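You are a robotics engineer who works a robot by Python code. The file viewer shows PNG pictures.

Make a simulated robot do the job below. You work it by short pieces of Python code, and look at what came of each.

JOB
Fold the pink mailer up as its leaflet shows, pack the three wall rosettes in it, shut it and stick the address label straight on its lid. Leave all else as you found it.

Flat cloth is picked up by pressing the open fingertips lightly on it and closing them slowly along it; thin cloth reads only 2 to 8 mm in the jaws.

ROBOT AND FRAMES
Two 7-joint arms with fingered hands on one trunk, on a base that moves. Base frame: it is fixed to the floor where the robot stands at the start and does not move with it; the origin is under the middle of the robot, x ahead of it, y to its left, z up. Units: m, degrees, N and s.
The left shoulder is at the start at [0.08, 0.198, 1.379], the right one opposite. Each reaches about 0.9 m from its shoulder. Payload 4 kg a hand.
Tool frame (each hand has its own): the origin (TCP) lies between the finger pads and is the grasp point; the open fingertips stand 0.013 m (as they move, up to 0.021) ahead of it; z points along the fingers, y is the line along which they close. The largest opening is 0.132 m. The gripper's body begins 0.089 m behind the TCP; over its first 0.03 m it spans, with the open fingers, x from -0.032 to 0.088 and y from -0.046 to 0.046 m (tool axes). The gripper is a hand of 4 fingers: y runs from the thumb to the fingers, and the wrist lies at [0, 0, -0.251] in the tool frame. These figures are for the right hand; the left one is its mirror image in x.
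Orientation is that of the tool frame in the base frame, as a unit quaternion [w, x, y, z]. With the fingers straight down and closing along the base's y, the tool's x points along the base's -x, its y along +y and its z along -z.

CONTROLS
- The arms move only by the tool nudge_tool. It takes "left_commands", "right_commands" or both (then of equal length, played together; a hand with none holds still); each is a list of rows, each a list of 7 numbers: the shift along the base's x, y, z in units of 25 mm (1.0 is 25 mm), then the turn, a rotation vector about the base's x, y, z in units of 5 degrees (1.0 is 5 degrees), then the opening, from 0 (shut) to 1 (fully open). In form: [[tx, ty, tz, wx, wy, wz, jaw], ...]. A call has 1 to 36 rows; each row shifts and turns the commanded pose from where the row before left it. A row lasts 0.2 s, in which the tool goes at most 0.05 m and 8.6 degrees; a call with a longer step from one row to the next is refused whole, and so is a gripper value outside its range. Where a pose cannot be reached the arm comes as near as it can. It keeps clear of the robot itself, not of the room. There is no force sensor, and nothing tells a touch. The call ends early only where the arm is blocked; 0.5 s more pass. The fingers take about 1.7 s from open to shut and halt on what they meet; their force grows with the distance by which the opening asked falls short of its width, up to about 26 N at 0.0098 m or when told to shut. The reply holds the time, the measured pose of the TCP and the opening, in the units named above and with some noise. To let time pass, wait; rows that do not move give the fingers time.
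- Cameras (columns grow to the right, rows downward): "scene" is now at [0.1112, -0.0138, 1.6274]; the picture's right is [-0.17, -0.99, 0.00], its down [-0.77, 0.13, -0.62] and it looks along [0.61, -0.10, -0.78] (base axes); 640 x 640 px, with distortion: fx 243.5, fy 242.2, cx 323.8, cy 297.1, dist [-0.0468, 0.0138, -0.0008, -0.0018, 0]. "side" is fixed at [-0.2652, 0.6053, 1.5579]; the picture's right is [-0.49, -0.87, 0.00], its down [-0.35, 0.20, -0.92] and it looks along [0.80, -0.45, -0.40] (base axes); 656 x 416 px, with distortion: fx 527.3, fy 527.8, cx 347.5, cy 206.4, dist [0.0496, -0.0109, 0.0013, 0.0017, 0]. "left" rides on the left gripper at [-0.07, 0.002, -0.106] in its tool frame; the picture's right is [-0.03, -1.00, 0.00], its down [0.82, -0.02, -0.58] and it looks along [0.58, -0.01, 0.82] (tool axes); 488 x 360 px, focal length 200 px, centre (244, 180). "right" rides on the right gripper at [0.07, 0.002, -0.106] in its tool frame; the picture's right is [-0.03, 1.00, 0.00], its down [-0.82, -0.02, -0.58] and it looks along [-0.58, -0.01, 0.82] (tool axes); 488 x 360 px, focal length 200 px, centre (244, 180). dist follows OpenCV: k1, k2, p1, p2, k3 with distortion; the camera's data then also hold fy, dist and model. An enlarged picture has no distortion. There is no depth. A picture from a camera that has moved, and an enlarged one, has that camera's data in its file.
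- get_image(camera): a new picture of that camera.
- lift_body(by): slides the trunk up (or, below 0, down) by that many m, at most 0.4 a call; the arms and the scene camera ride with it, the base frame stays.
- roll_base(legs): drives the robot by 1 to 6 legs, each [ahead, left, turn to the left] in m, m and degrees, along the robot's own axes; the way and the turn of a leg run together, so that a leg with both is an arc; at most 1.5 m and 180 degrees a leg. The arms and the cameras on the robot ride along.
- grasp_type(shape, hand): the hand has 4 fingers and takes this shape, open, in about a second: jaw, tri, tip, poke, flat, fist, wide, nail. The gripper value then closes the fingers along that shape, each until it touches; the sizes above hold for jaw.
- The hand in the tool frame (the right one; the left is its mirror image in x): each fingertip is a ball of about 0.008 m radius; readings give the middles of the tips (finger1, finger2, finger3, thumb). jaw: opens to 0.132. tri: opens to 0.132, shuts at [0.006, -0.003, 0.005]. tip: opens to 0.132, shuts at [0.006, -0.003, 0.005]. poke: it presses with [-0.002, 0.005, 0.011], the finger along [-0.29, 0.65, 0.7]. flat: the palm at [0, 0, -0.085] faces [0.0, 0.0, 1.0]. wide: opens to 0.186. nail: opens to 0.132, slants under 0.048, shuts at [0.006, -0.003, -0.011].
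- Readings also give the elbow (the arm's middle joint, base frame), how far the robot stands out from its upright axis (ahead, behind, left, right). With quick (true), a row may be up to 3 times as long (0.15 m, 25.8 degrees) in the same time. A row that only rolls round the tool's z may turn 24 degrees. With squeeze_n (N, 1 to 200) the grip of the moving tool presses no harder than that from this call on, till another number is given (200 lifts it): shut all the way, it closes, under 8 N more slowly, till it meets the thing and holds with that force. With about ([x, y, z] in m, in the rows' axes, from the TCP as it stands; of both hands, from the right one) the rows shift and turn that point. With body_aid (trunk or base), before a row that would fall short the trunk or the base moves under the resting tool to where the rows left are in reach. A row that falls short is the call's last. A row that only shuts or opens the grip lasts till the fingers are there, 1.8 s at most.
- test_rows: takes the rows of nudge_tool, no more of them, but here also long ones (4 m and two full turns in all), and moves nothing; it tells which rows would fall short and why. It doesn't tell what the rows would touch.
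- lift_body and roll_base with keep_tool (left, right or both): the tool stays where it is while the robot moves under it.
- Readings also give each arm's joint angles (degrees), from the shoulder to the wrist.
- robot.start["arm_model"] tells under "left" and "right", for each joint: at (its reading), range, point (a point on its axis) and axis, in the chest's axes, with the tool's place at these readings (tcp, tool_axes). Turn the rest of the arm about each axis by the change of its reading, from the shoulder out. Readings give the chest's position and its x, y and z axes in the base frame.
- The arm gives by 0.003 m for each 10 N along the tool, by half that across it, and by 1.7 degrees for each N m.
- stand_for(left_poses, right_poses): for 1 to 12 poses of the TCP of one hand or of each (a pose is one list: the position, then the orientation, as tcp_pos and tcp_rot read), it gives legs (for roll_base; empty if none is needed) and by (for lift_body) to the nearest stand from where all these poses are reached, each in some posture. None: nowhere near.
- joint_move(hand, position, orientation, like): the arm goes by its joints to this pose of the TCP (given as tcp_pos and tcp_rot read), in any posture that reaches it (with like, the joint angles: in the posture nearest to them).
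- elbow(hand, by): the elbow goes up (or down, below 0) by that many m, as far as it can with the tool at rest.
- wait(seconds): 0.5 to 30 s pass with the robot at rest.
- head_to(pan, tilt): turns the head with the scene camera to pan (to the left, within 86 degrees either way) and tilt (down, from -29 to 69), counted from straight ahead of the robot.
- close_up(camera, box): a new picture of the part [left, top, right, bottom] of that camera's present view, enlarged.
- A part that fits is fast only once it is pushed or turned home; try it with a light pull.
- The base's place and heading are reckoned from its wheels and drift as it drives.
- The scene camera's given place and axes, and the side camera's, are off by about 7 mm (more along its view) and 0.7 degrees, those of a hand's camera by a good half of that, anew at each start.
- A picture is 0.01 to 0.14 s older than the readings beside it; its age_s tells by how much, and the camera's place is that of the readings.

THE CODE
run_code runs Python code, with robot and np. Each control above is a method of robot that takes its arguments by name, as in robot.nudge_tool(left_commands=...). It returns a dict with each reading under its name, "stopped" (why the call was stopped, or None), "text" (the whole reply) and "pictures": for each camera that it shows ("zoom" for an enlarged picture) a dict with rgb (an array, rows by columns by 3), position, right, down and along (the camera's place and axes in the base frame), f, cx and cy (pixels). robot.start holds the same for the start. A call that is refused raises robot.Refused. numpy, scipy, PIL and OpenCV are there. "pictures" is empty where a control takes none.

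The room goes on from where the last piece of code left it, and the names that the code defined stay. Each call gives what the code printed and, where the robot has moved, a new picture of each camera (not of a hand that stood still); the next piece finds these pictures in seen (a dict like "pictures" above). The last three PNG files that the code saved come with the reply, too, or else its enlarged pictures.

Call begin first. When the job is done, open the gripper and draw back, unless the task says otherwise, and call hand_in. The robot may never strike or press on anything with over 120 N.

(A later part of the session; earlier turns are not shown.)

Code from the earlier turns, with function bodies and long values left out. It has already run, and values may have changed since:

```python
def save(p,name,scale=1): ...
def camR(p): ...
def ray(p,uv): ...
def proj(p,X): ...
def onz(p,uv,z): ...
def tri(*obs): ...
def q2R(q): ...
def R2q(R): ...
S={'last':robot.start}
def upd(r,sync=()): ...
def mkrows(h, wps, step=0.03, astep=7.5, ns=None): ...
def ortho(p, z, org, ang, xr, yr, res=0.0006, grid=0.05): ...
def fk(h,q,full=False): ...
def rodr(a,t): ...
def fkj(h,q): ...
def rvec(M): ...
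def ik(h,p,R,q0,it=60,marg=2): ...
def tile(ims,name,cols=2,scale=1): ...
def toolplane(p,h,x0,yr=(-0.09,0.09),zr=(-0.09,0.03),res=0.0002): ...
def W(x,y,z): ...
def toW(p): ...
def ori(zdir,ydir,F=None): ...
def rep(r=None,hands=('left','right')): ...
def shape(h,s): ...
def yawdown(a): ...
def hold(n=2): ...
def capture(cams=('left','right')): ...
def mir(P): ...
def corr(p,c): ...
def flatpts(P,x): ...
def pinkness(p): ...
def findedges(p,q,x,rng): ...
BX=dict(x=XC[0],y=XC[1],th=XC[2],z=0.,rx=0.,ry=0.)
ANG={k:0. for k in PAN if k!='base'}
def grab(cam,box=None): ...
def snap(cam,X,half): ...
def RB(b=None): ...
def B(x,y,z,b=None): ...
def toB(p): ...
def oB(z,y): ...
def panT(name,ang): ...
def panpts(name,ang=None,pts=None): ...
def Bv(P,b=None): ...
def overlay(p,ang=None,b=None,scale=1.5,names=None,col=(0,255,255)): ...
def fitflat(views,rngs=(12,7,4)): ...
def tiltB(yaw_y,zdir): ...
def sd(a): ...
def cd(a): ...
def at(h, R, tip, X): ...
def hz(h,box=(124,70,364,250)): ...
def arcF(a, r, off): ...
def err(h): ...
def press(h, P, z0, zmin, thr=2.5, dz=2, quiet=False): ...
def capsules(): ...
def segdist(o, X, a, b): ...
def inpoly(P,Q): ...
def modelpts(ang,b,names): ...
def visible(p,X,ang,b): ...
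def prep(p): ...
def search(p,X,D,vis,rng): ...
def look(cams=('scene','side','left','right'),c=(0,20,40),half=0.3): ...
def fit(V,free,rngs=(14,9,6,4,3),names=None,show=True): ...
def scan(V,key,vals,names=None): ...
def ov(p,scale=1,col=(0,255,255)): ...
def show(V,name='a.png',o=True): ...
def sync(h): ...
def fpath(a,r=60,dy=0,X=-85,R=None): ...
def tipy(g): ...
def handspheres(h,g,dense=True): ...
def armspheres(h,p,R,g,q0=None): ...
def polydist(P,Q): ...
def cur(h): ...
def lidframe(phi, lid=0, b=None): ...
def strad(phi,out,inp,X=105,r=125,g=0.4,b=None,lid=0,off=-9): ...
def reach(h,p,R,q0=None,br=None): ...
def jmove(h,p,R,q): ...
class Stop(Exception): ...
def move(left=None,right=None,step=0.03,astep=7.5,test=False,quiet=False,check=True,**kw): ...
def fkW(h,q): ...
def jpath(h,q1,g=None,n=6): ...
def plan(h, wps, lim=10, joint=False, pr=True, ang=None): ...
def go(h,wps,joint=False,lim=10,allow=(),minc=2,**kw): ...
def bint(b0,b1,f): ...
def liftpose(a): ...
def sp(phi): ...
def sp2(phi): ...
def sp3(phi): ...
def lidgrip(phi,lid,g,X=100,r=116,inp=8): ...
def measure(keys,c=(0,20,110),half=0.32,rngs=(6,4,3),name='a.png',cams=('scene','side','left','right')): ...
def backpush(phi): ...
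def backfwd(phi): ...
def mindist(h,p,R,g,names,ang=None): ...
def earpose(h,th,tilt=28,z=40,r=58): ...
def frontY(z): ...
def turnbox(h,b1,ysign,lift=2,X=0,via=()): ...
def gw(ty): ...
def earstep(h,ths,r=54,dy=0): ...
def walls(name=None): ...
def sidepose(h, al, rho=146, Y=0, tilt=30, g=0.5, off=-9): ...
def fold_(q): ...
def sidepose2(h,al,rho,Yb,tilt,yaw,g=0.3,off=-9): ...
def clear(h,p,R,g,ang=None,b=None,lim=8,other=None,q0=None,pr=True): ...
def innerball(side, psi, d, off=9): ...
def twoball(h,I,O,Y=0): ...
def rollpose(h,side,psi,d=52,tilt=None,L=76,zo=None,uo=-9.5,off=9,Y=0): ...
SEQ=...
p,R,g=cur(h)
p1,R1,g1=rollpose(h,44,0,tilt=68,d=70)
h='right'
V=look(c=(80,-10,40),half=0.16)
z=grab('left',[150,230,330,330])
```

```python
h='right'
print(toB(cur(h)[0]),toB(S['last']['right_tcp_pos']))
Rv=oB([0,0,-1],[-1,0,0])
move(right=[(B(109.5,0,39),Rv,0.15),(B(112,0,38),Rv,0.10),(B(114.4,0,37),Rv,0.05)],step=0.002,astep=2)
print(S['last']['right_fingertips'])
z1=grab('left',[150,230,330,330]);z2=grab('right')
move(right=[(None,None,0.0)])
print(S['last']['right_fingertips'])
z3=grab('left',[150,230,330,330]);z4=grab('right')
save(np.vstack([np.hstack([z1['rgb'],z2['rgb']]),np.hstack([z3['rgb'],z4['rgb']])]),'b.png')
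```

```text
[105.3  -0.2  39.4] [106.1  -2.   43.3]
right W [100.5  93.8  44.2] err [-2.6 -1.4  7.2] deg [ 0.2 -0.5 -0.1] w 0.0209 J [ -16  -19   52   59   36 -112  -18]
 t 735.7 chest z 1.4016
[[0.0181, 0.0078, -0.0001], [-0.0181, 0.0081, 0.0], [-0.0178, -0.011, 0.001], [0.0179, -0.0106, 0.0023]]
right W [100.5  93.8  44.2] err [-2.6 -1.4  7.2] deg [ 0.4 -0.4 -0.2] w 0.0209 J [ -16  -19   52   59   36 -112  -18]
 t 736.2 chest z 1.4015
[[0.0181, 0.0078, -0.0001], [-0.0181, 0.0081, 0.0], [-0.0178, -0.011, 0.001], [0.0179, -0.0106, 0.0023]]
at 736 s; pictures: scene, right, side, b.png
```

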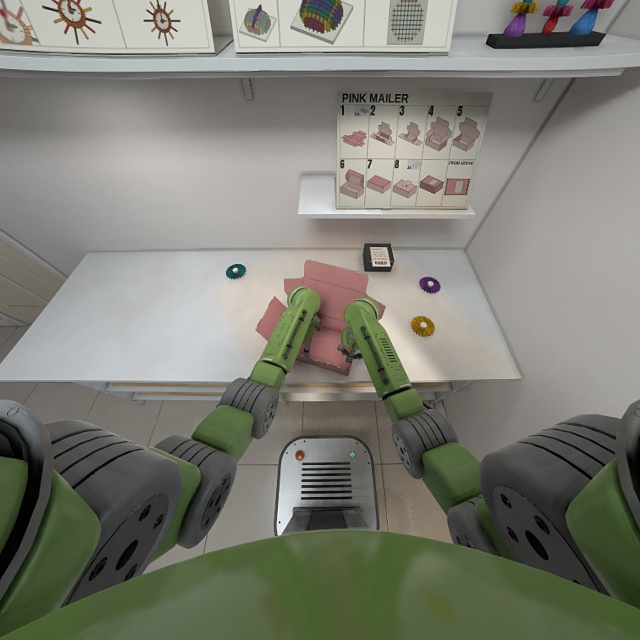

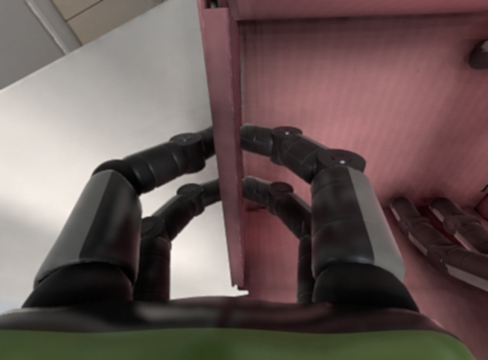

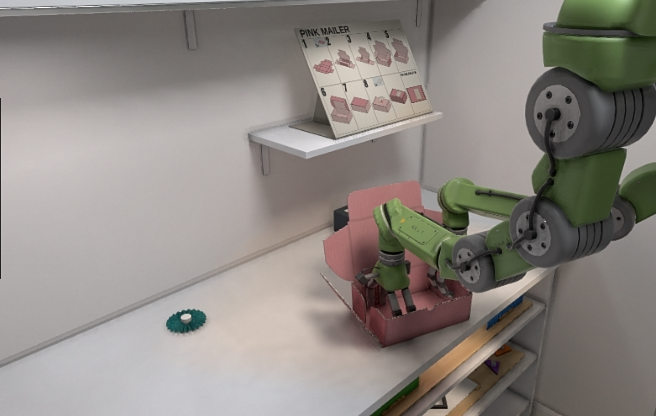

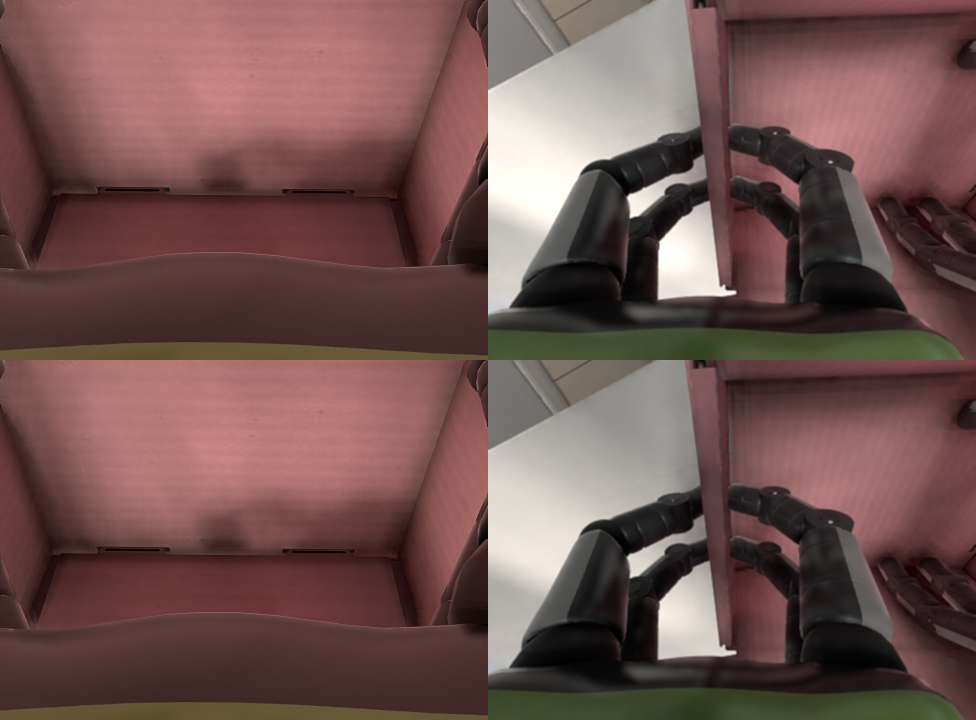

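```python
move(right=[(B(113.5,0,42),Rv,0.0)],step=0.003,quiet=True)
move(right=[(None,None,0.25)])
robot.wait(seconds=1)
z3=grab('left',[190,260,290,310]);z4=grab('right')
save(np.hstack([z3['rgb'],z4['rgb']]),'b.png')
ANG.update(sideR=90,stripR=90,inR=90)
V=look(c=(80,-10,40),half=0.16);fit(V,['x','y','th','front','back'],rngs=(4,3));show(V,'a.png');print(S['last']['right_fingertips'])
```

```text
right W [101.5  94.5  42.2] err [-0.8 -1.   0.2] deg [ 0.1 -0.4  0. ] w 0.0327 J [ -16  -19   52   59   36 -112  -18]
 t 739.2 chest z 1.4028
fit {'x': -5.2, 'y': 133.1, 'th': -19.2, 'front': 84.8, 'back': 83.4} score 0.472
[[0.0172, 0.0241, 0.0057], [-0.0183, 0.0233, 0.0049], [-0.0179, -0.0235, 0.005], [0.0187, -0.0246, 0.0053]]
at 740 s; pictures: scene, right, side, b.png, a.png
```

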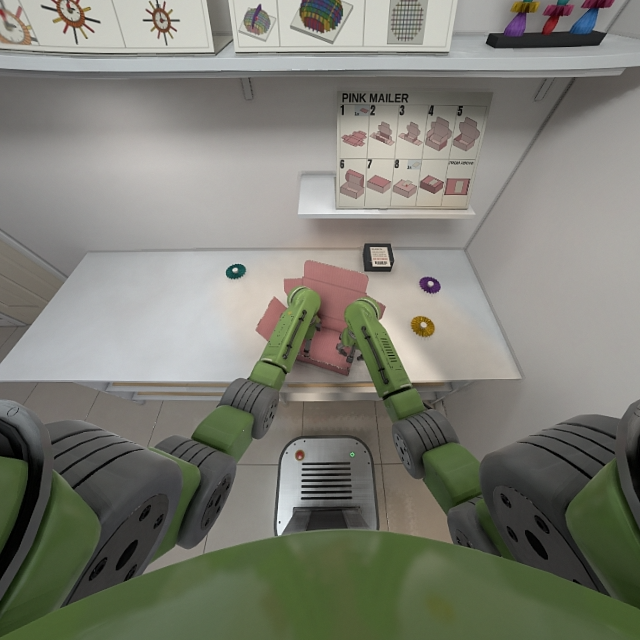

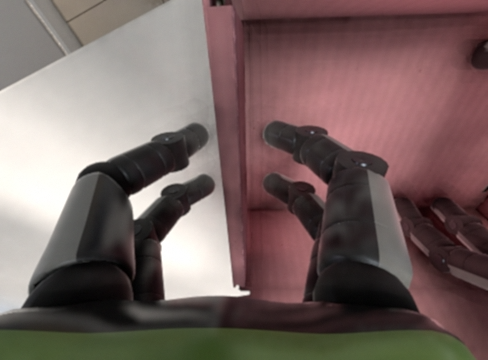

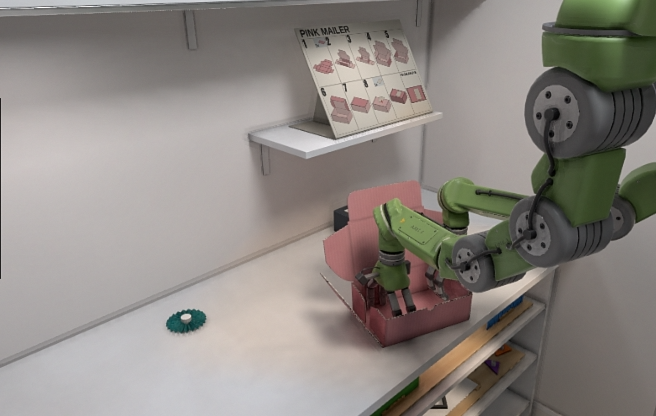

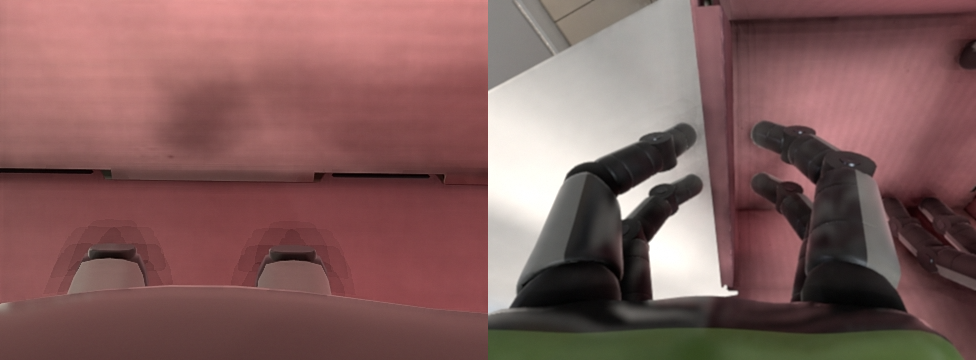

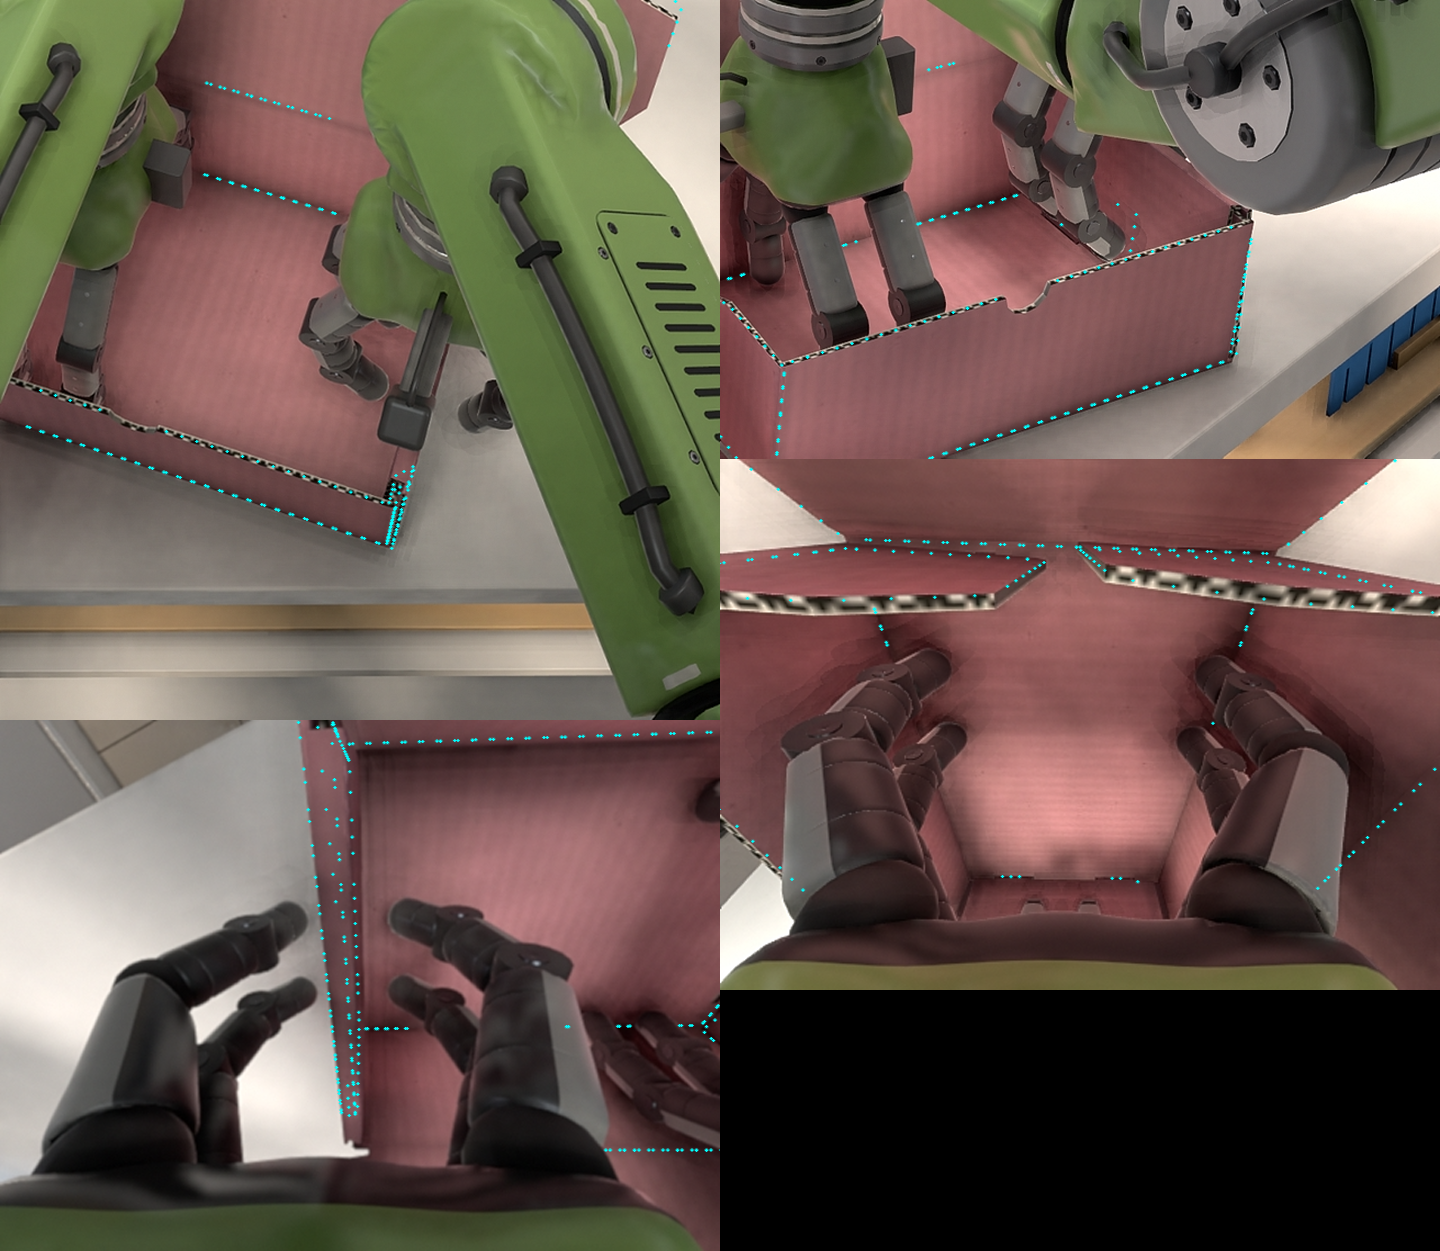

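```python
go('right',[(B(114,0,110),Rv,0.3),(B(150,-30,125),oB([-sd(15),0,-cd(15)],[-1,-1,0]),0.3)],step=0.02,allow=('eFR','eBR','sideR','inR','stripR'),quiet=True)
p,R,g=cur('left');pb=toB(p)
move(left=[(p+np.array([0,0,0.015]),None,None)],step=0.01,quiet=True)
go('left',[(B(pb[0],0,30),oB([0,0,-1],[0,-1,0]),0.5),(B(pb[0],-10,120),None,0.3)],step=0.02)
sync(['left','right'])
V=look(c=(0,0,60),half=0.25);fit(V,['x','y','th','sideL','inL','eFL','eBL','front','back','lid','sideR'],rngs=(5,4,3));show(V,'a.png')
h='left'
for side,psi,kw in SEQ[::2]:
    p,R,g=rollpose(h,side,psi,**kw)
    print(side,psi,end=' ');clear(h,p,R,g,ang={'sideL':max(side,58),'stripL':psi/2,'inL':psi/2},lim=3,other=(B(55,-1,16),oB([0,0,-1],[0,-1,0]),0.78))
```

```text
left W [-62.  141.7 120. ] err [-2.8  0.3  0. ] deg [ 0.3 -0.1  0.1] w 0.0359 J [ -18   -8   52   59   46 -128 -135]
 t 745.5 chest z 1.4034
sync left [-2.9  0.   0. ]
sync right [-1.  -0.9 -0.6]
fit {'x': -5.4, 'y': 132.7, 'th': -19.3, 'sideL': 58.0, 'inL': -2.1, 'eFL': 91.4, 'eBL': 87.5, 'front': 85.3, 'back': 83.2, 'lid': -6.5, 'sideR': 90.2} score 0.412
50 0 left NO-REACH [  25   63  -22   17   88 -130  -96] {}
70 8 left NO-REACH [  21   67  -24   15   86 -125  -96] {'inL:Ptip': 0}
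90 25 left reach [  13   23   41    9   83 -124  -81] {'inL:Ptip': 0}
90 60 left reach [   7   11   50   19   76 -120  -76] {'inL:Ptip': 0}
90 90 left reach [   1    2   53   31   63 -116  -71] {'eBL:Mtip': 0, 'sideL:Mtip': 1, 'inL:Ptip': 0}
90 120 left reach [  -7   -3   51   41   46 -111  -65] {'eBL:Mtip': 0, 'eBL:Md': 3, 'sideL:Mtip': 1, 'inL:Ptip': 0}
90 150 left reach [ -11   -2   47   44   36 -107  -64] {'eBL:Mtip': 0, 'eBL:Md': 3, 'sideL:Mtip': 1, 'sideL:Md': 3, 'inL:Ptip': 0}
90 180 left reach [ -11   -1   44   44   32 -105  -65] {'eFL:Ptip': 2, 'eBL:Mtip': 0, 'eBL:Md': 3, 'sideL:Mtip': 1, 'inL:Ptip': 0, 'inL:Pd': 3}
at 747 s; pictures: scene, right, left, side, a.png
```

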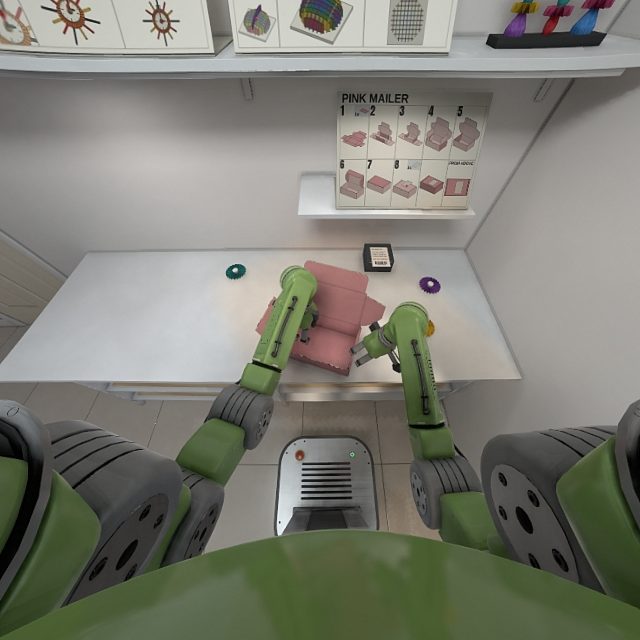

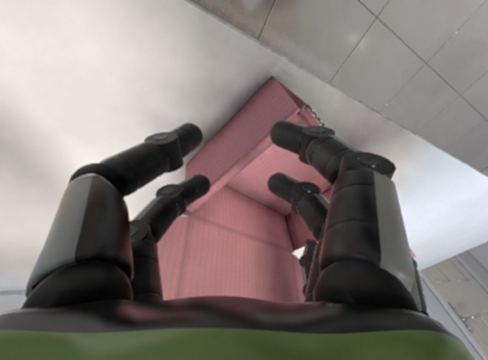

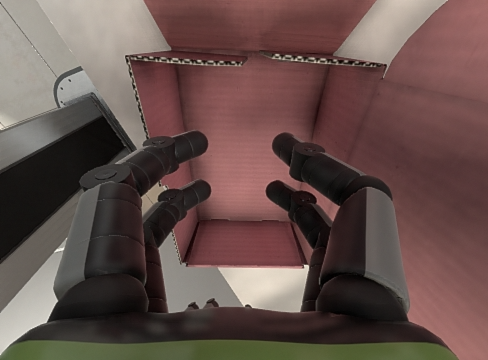

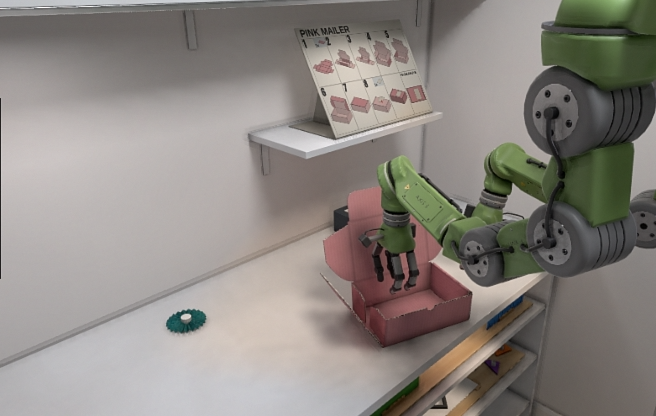

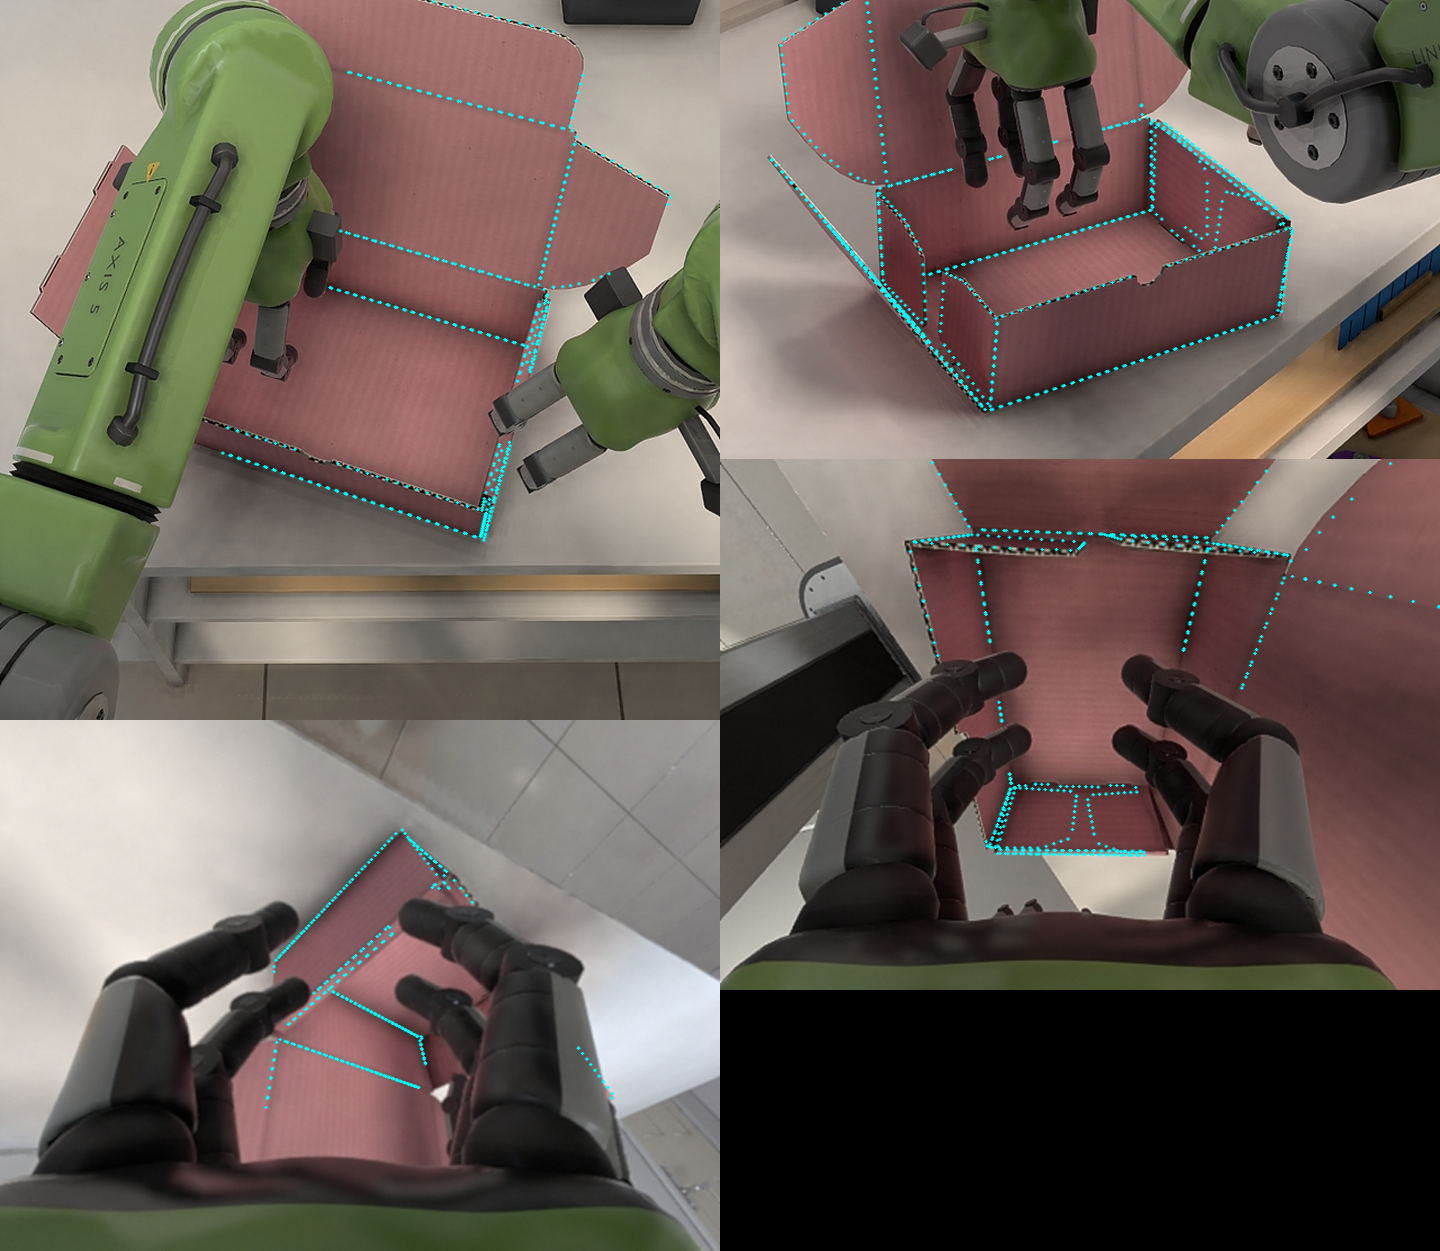

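```python
Rpark=ori([sd(55),0.1,-cd(55)],[1,0,0])
go('left',[(B(-90,-90,135),oB([sd(10),0.1,-cd(10)],[1,-1,0]),0.3),(B(-170,-150,150),oB([sd(35),0.3,-cd(35)],[1,0,0]),0.3),(W(-310,80,130),Rpark,0.45)],step=0.025)
turnbox('right',dict(BX,x=5,y=150,th=10),-1,via=[(B(60,-70,120),oB([0,0,-1],[0,-1,0]),0.3)])
V=look(c=(0,0,60),half=0.28);fit(V,['x','y','th'],rngs=(9,6,4));fit(V,['x','y','th','sideL','inL','eFL','eBL','front','back','lid'],rngs=(4,3));show(V,'a.png')
h='left'
for side,psi,kw in SEQ[::2]:
    p,R,g=rollpose(h,side,psi,**kw)
    print(side,psi,end=' ');clear(h,p,R,g,ang={'sideL':max(side,58),'stripL':psi/2,'inL':psi/2},lim=3,other=(B(55,-1,16),oB([0,0,-1],[0,-1,0]),0.78))
```

```text
left W [-307.8   81.   128.2] err [ 2.2  1.  -1.8] deg [-0.2 -0.   0.2] w 0.0587 J [  45    0   58   18  100 -143  -81]
 t 751.9 chest z 1.4108
right W [ 19.2  69.1 113.2] err [ 0.2 -1.6  1.2] deg [0.2 0.2 0. ] w 0.0397 J [ -29  -17   50   71   47 -130 -115]
 t 764.3 chest z 1.4102
fit {'x': 4.8, 'y': 149.8, 'th': 9.3} score 0.355
fit {'x': 4.8, 'y': 149.5, 'th': 9.3, 'sideL': 57.7, 'inL': -1.0, 'eFL': 91.3, 'eBL': 87.4, 'front': 85.8, 'back': 83.5, 'lid': -7.1} score 0.353
50 0 left reach [  38   13   33   14  100 -126  -86] {}
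70 8 left reach [  31   -8   56   23   98 -122  -76] {'inL:Ptip': 0}
90 25 left reach [  18  -23   68   35   83 -109  -67] {'inL:Ptip': 0}
90 60 left reach [  10  -24   68   40   71 -103  -62] {'inL:Ptip': 0}
90 90 left reach [   1  -24   69   42   56 -100  -53] {'eBL:Mtip': 0, 'sideL:Mtip': 1, 'inL:Ptip': 0}
90 120 left reach [  -9  -20   67   39   40 -101  -41] {'eBL:Mtip': 0, 'eBL:Md': 3, 'sideL:Mtip': 1, 'inL:Ptip': 0}
90 150 left reach [ -13  -15   63   37   33 -101  -37] {'eBL:Mtip': 0, 'eBL:Md': 3, 'sideL:Mtip': 1, 'sideL:Md': 3, 'inL:Ptip': 0}
90 180 left reach [ -13  -14   60   36   30 -100  -36] {'eFL:Ptip': 2, 'eBL:Mtip': 0, 'eBL:Md': 3, 'sideL:Mtip': 1, 'inL:Ptip': 0, 'inL:Pd': 3}
at 764 s; pictures: scene, right, left, side, a.png
```

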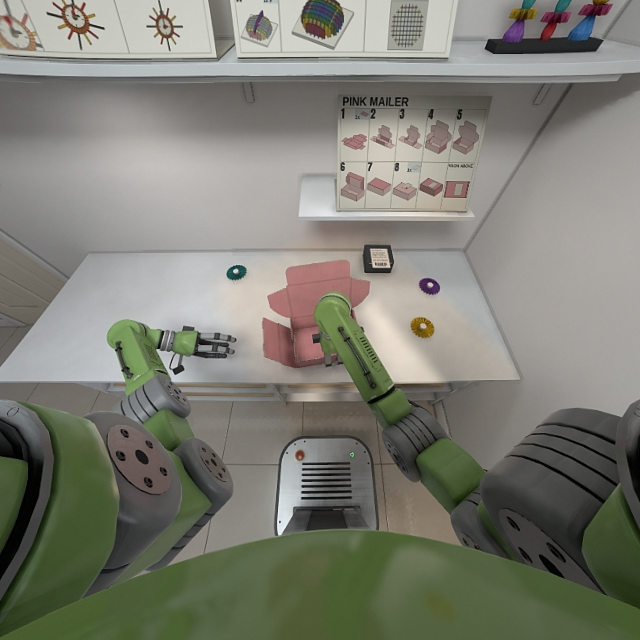

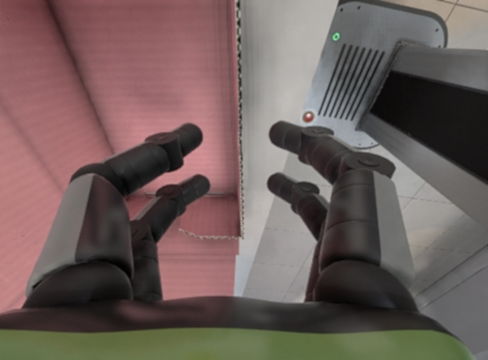

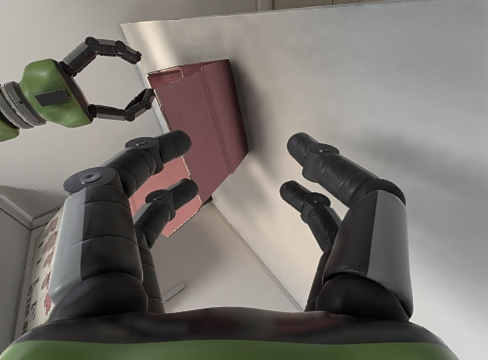

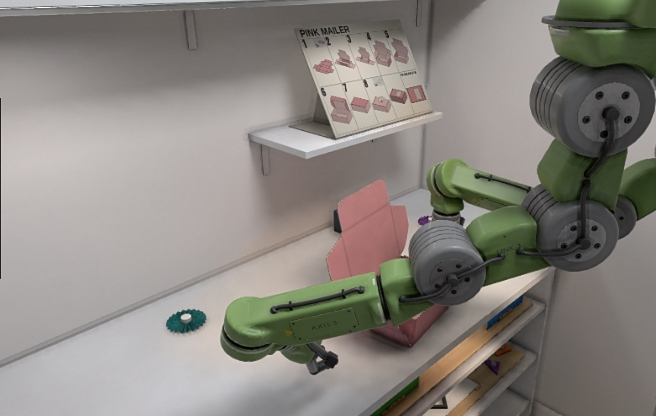

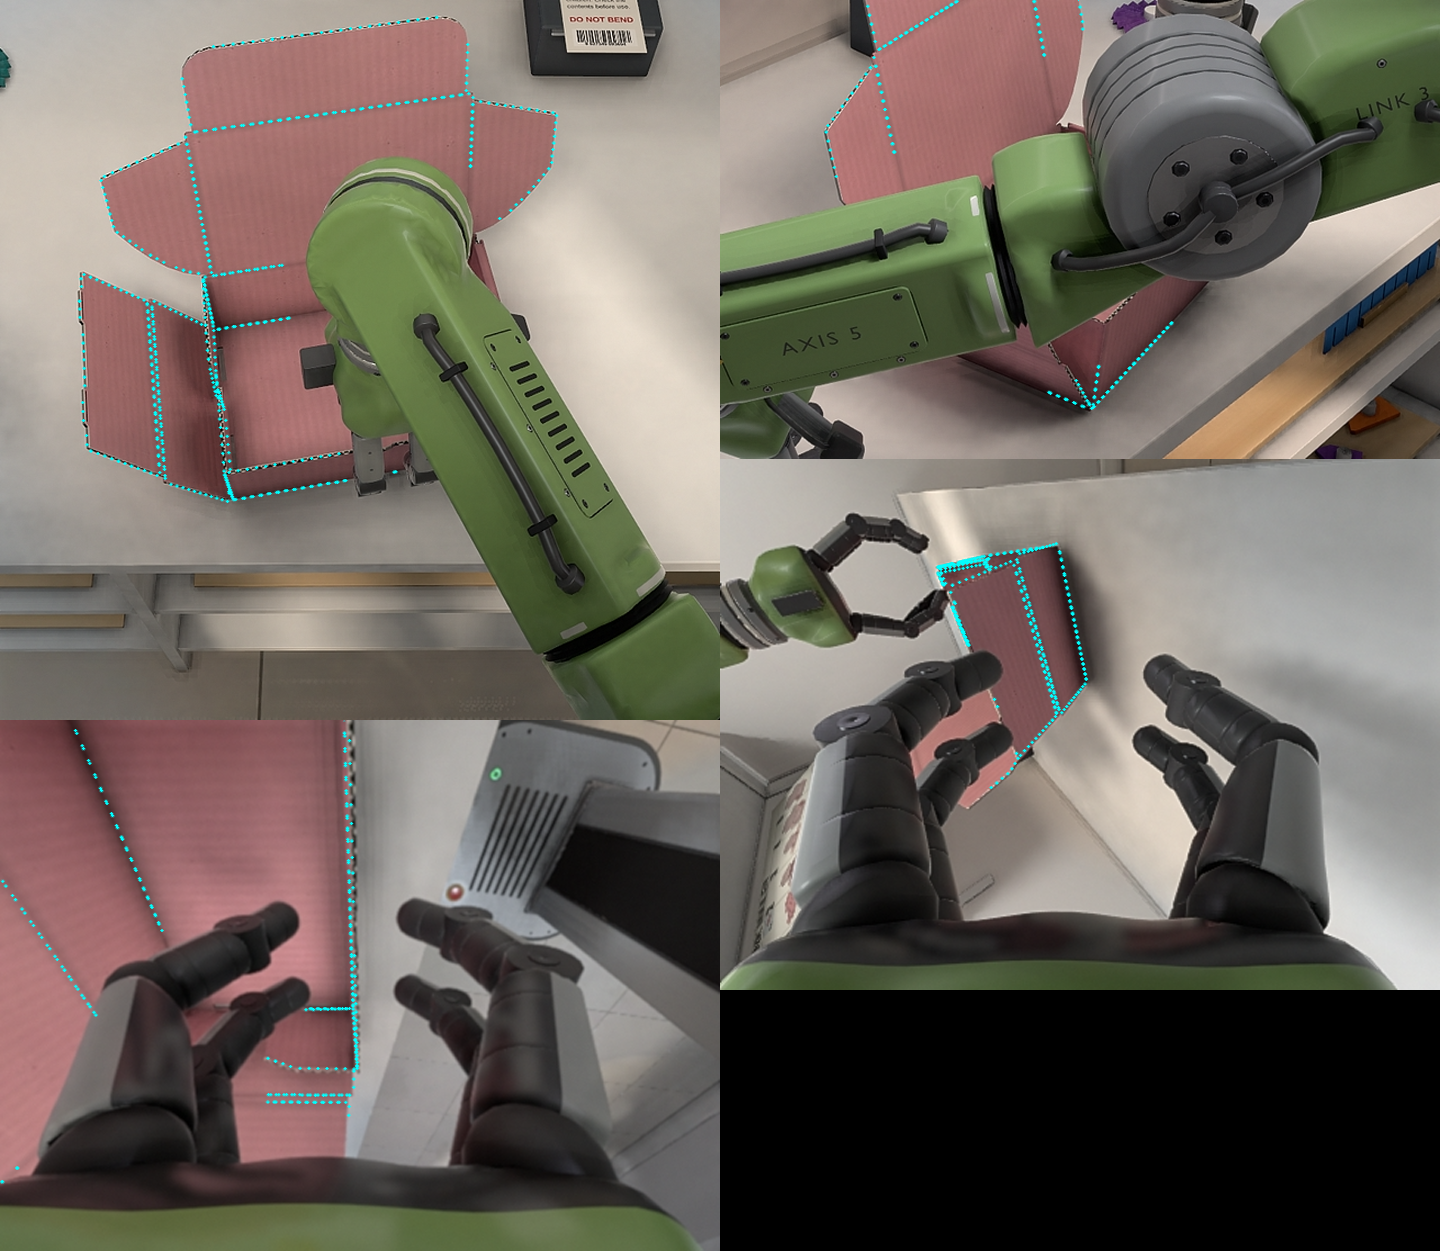

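```python
r=robot.lift_body(by=-0.03,keep_tool='both');upd(r,['left','right'])
Rh=oB([0,0,-1],[0,-1,0])
go('right',[(B(55,-10,118),Rh,0.4),(B(55,0,60),Rh,0.6),(B(55,0,25),Rh,0.78)],step=0.02)
e0=err('right')[2]
press('right',lambda z:B(55,0,z),19,3,thr=e0+6.5)
h='left'
go(h,[rollpose(h,40,0,tilt=68,d=80),rollpose(h,52,0,tilt=68,d=60)],step=0.02)
V=look(c=(-100,-10,80),half=0.2);fit(V,['x','y','th','sideL'],rngs=(4,3));show(V,'a.png')
```

```text
plan right [ -19    6   26   61   38 -114 -134] {'front:Ptip': 9, 'front:Pd': 10, 'back:Mtip': 9}
right W [ 58.3 158.8  26.1] err [-0.8  0.4  1.1] deg [-0.  -0.2 -0. ] w 0.1005 J [ -19    6   27   60   37 -114 -134]
 t 767.7 chest z 1.3866
press right z 7 err [-0.5  1.3  9.2]
left W [-223.6  112.3   76.3] err [0.1 0.  1.3] deg [ 0.3  0.2 -0.3] w 0.0587 J [  38    4   44   18  105 -131  -76]
 t 774.5 chest z 1.3828
fit {'x': 4.7, 'y': 149.6, 'th': 9.2, 'sideL': 57.7} score 0.362
at 775 s; pictures: scene, right, left, side, a.png
```

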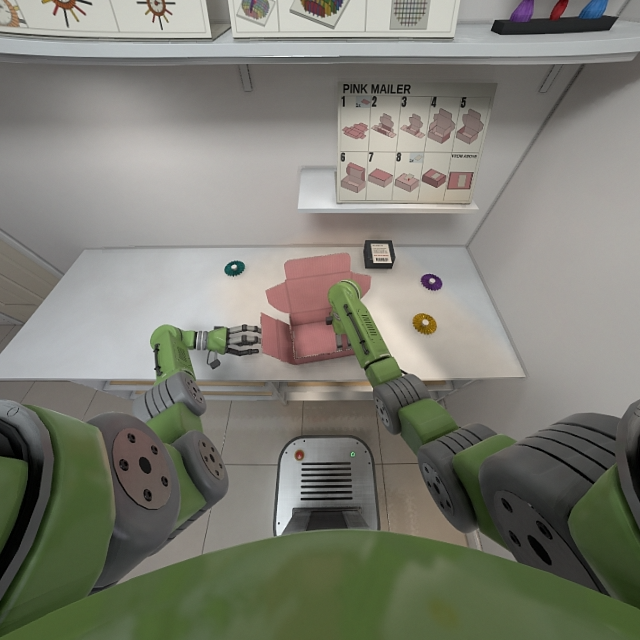

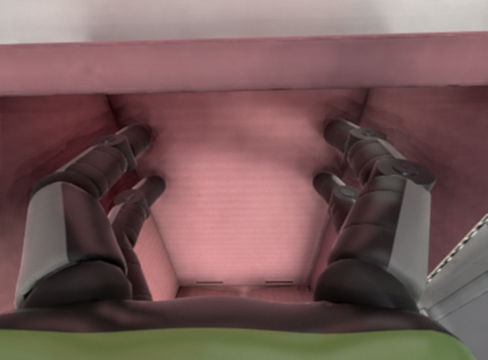

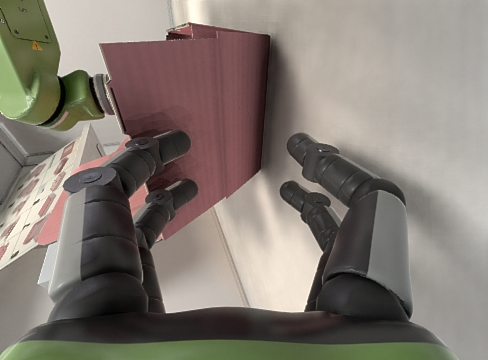

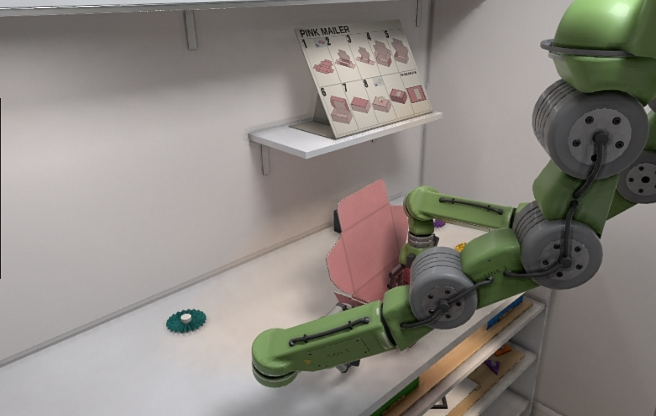

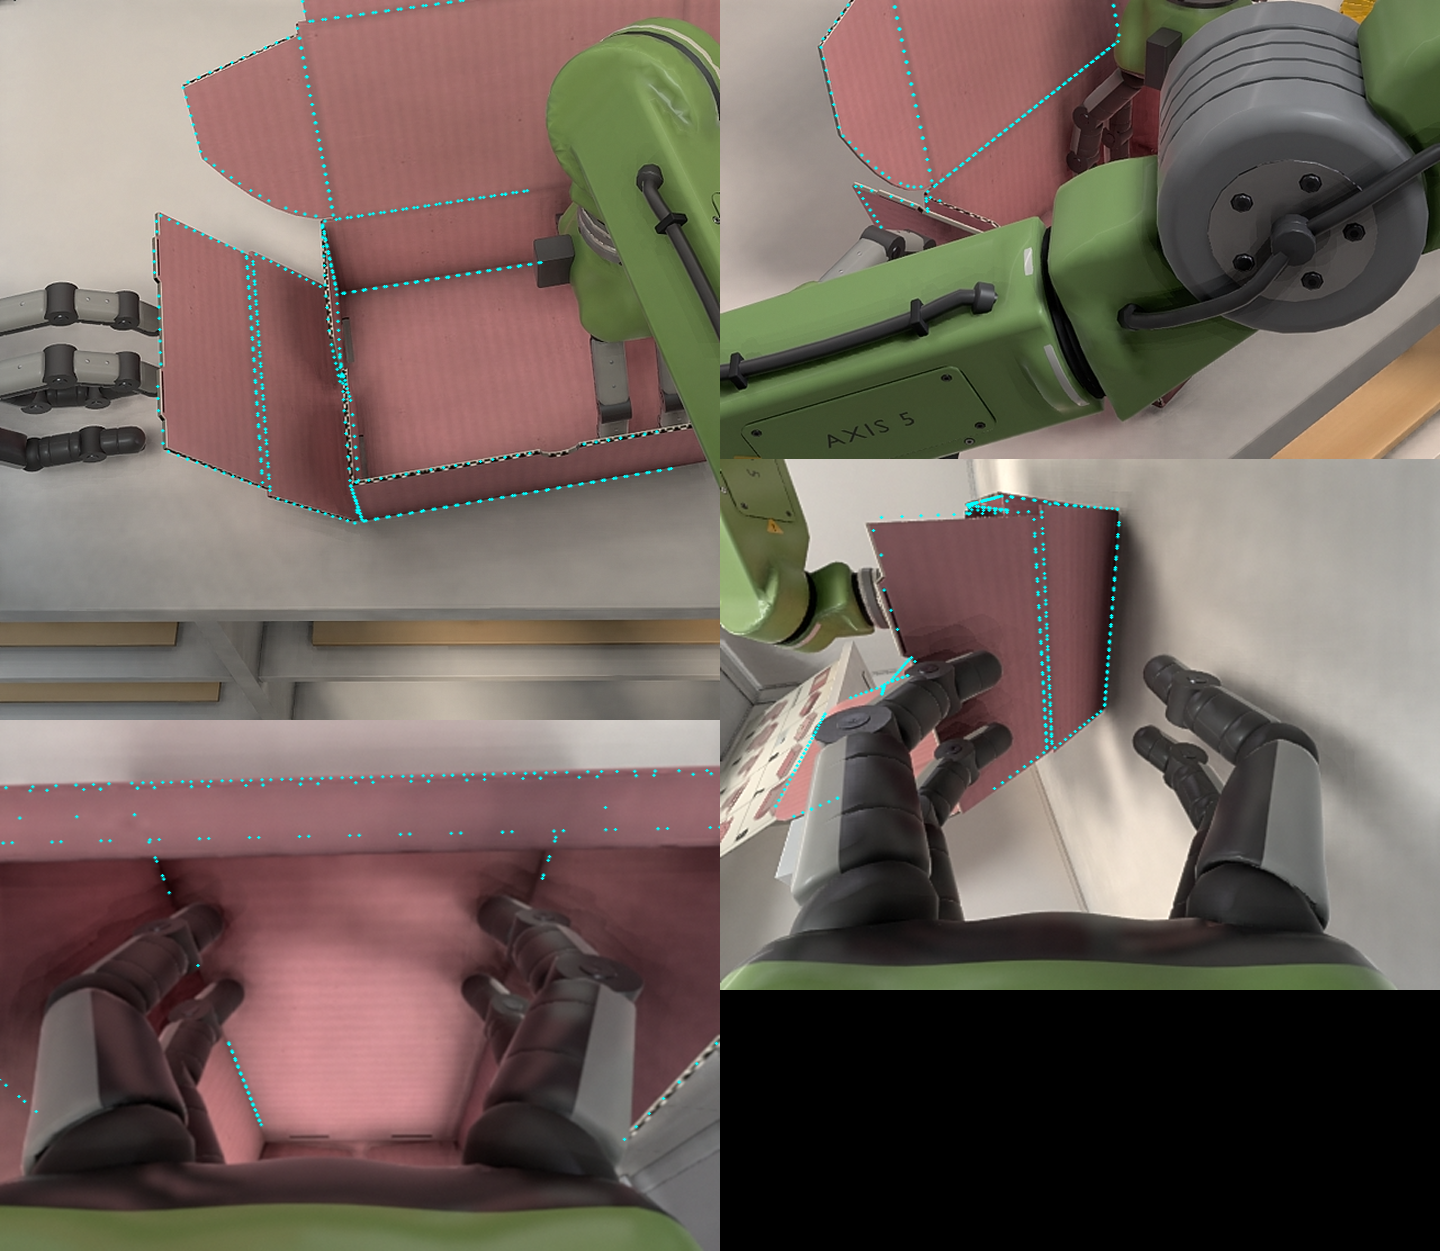

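```python
h='left'
move(left=[rollpose(h,s,ps,**dict(kw,uo=-10.5)) for s,ps,kw in SEQ[1:10]],step=0.007,astep=3)
ANG.update(sideL=90,stripL=60,inL=45)
V=look(c=(-80,-10,60),half=0.16);fit(V,['x','y','th','sideL','inL','front','back'],rngs=(5,4,3));show(V,'a.png');print(S['last']['left_fingertips'],cur(h)[2]*66+8)
```

```text
left W [-88.8 132.   72.7] err [ 0.7 -2.2  0.8] deg [ 0.  -0.3 -0.1] w 0.0549 J [  -5  -24   70   45   50 -106  -42]
 t 781.9 chest z 1.3815
fit {'x': 4.5, 'y': 149.8, 'th': 9.2, 'sideL': 88.4, 'inL': 43.3, 'front': 85.6, 'back': 83.6} score 0.411
[[-0.0188, 0.0361, 0.0054], [0.0176, 0.0356, 0.0065], [0.0186, -0.0356, 0.0052], [-0.0178, -0.0353, 0.0055]] 35.31440298130277
at 782 s; pictures: scene, left, side, a.png
```

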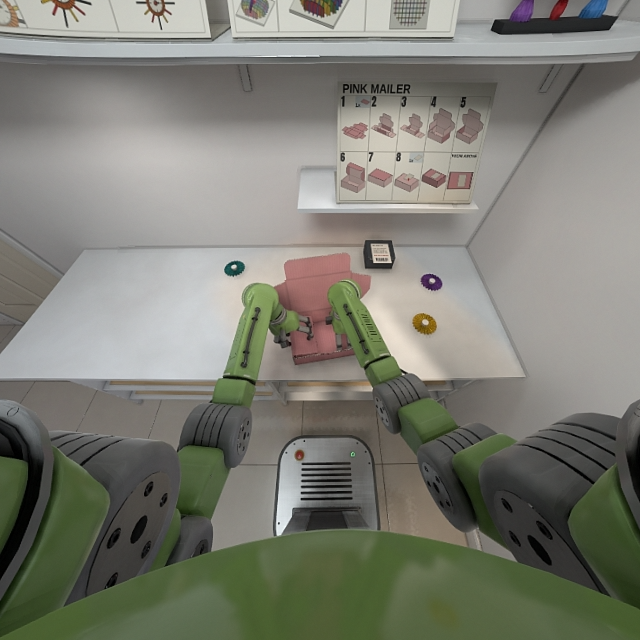

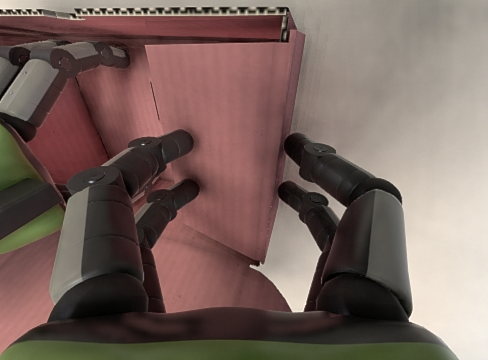

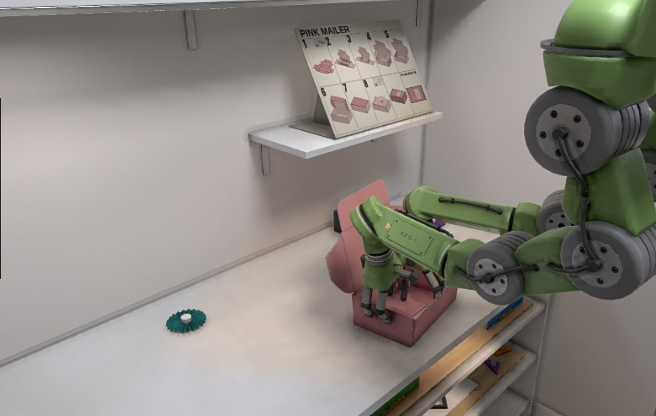

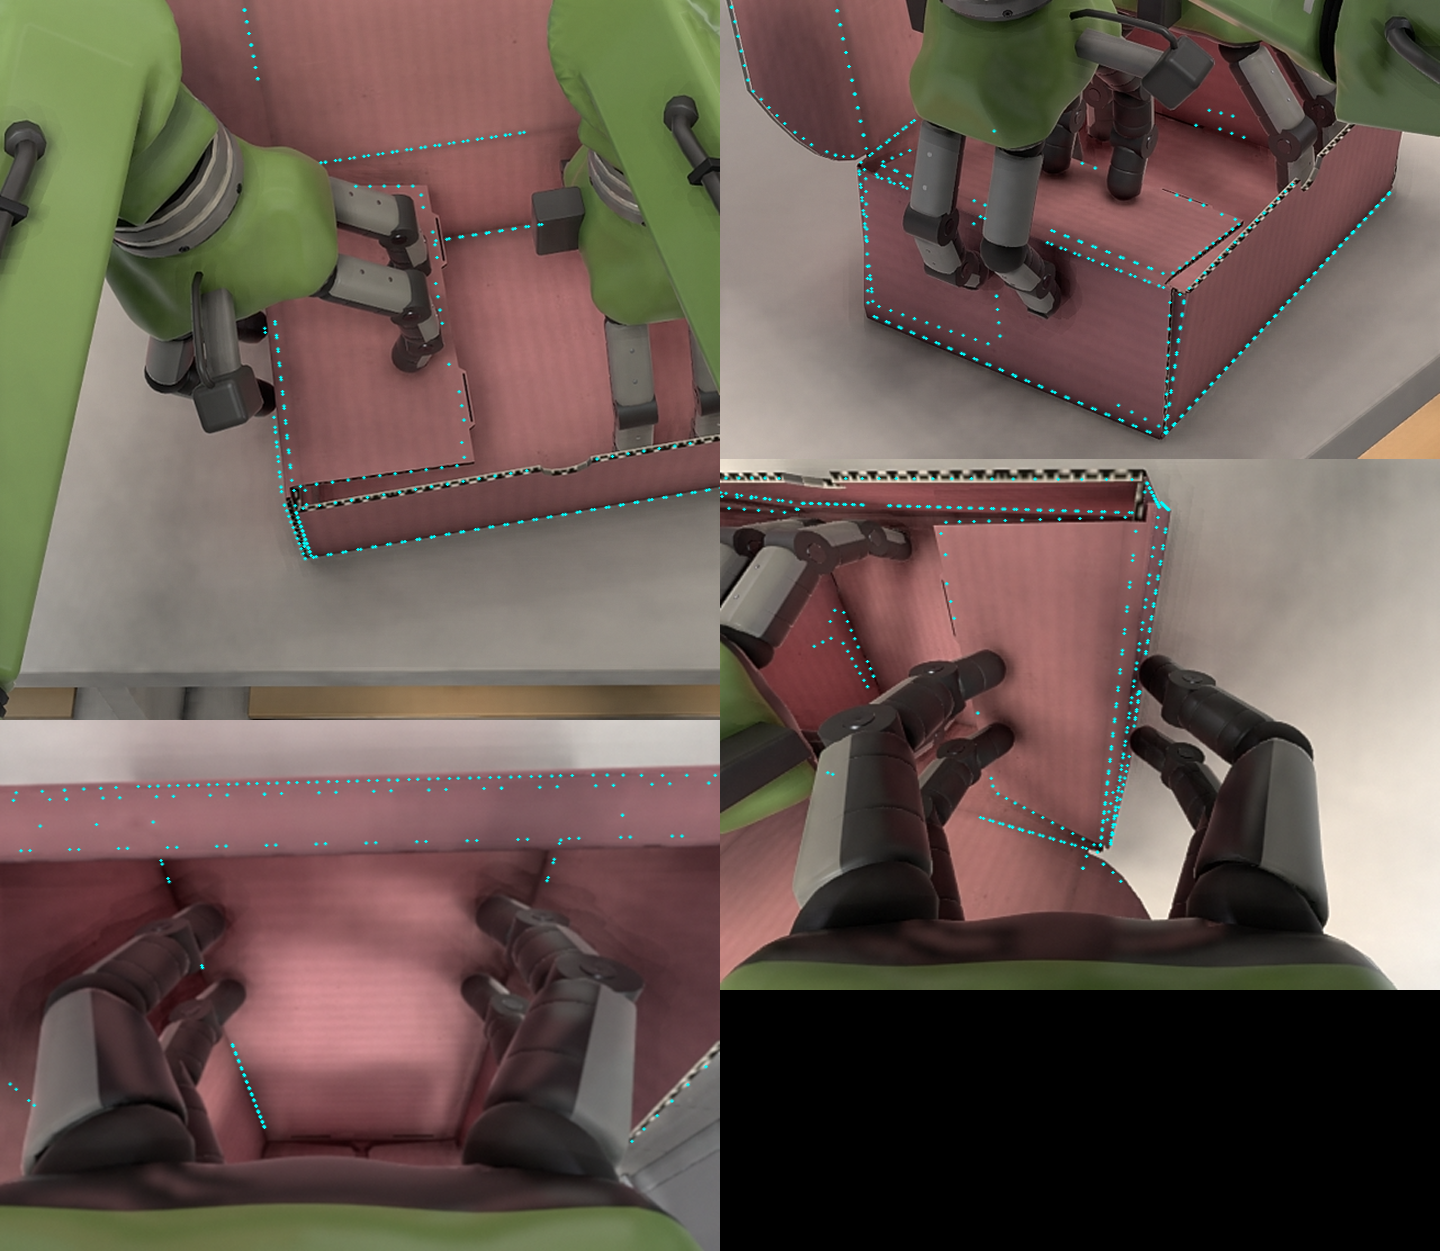

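```python
h='left'
move(left=[rollpose(h,90,ps,zo=zo,d=50,uo=-10.5) for ps,zo in [(112,55),(120,52),(128,48),(135,46),(143,43),(150,40),(158,37)]],step=0.004,astep=2)
ANG.update(sideL=89,stripL=85,inL=78)
V=look(c=(-80,-10,40),half=0.16);show(V,'a.png',o=False);print(S['last']['left_fingertips'],cur(h)[2]*66+8)
print(toB(cur(h)[0]),toB(S['last']['left_tcp_pos']))
z=grab('right',[150,230,330,330]);save(z['rgb'],'b.png')
```

```text
left W [-100.2  132.1   46.4] err [ 0.1 -0.7  4.6] deg [ 0.2  0.2 -0. ] w 0.0296 J [ -13  -17   66   39   34 -108  -32]
 t 785.2 chest z 1.3817
[[-0.018, 0.0145, 0.0016], [0.0177, 0.0132, 0.0021], [0.0177, -0.0181, 0.0034], [-0.0178, -0.0185, 0.0023]] 21.63504990182526
[-106.1   -0.    41.8] [-106.1   -0.7   46.4]
at 785 s; pictures: scene, left, side, a.png, b.png
```

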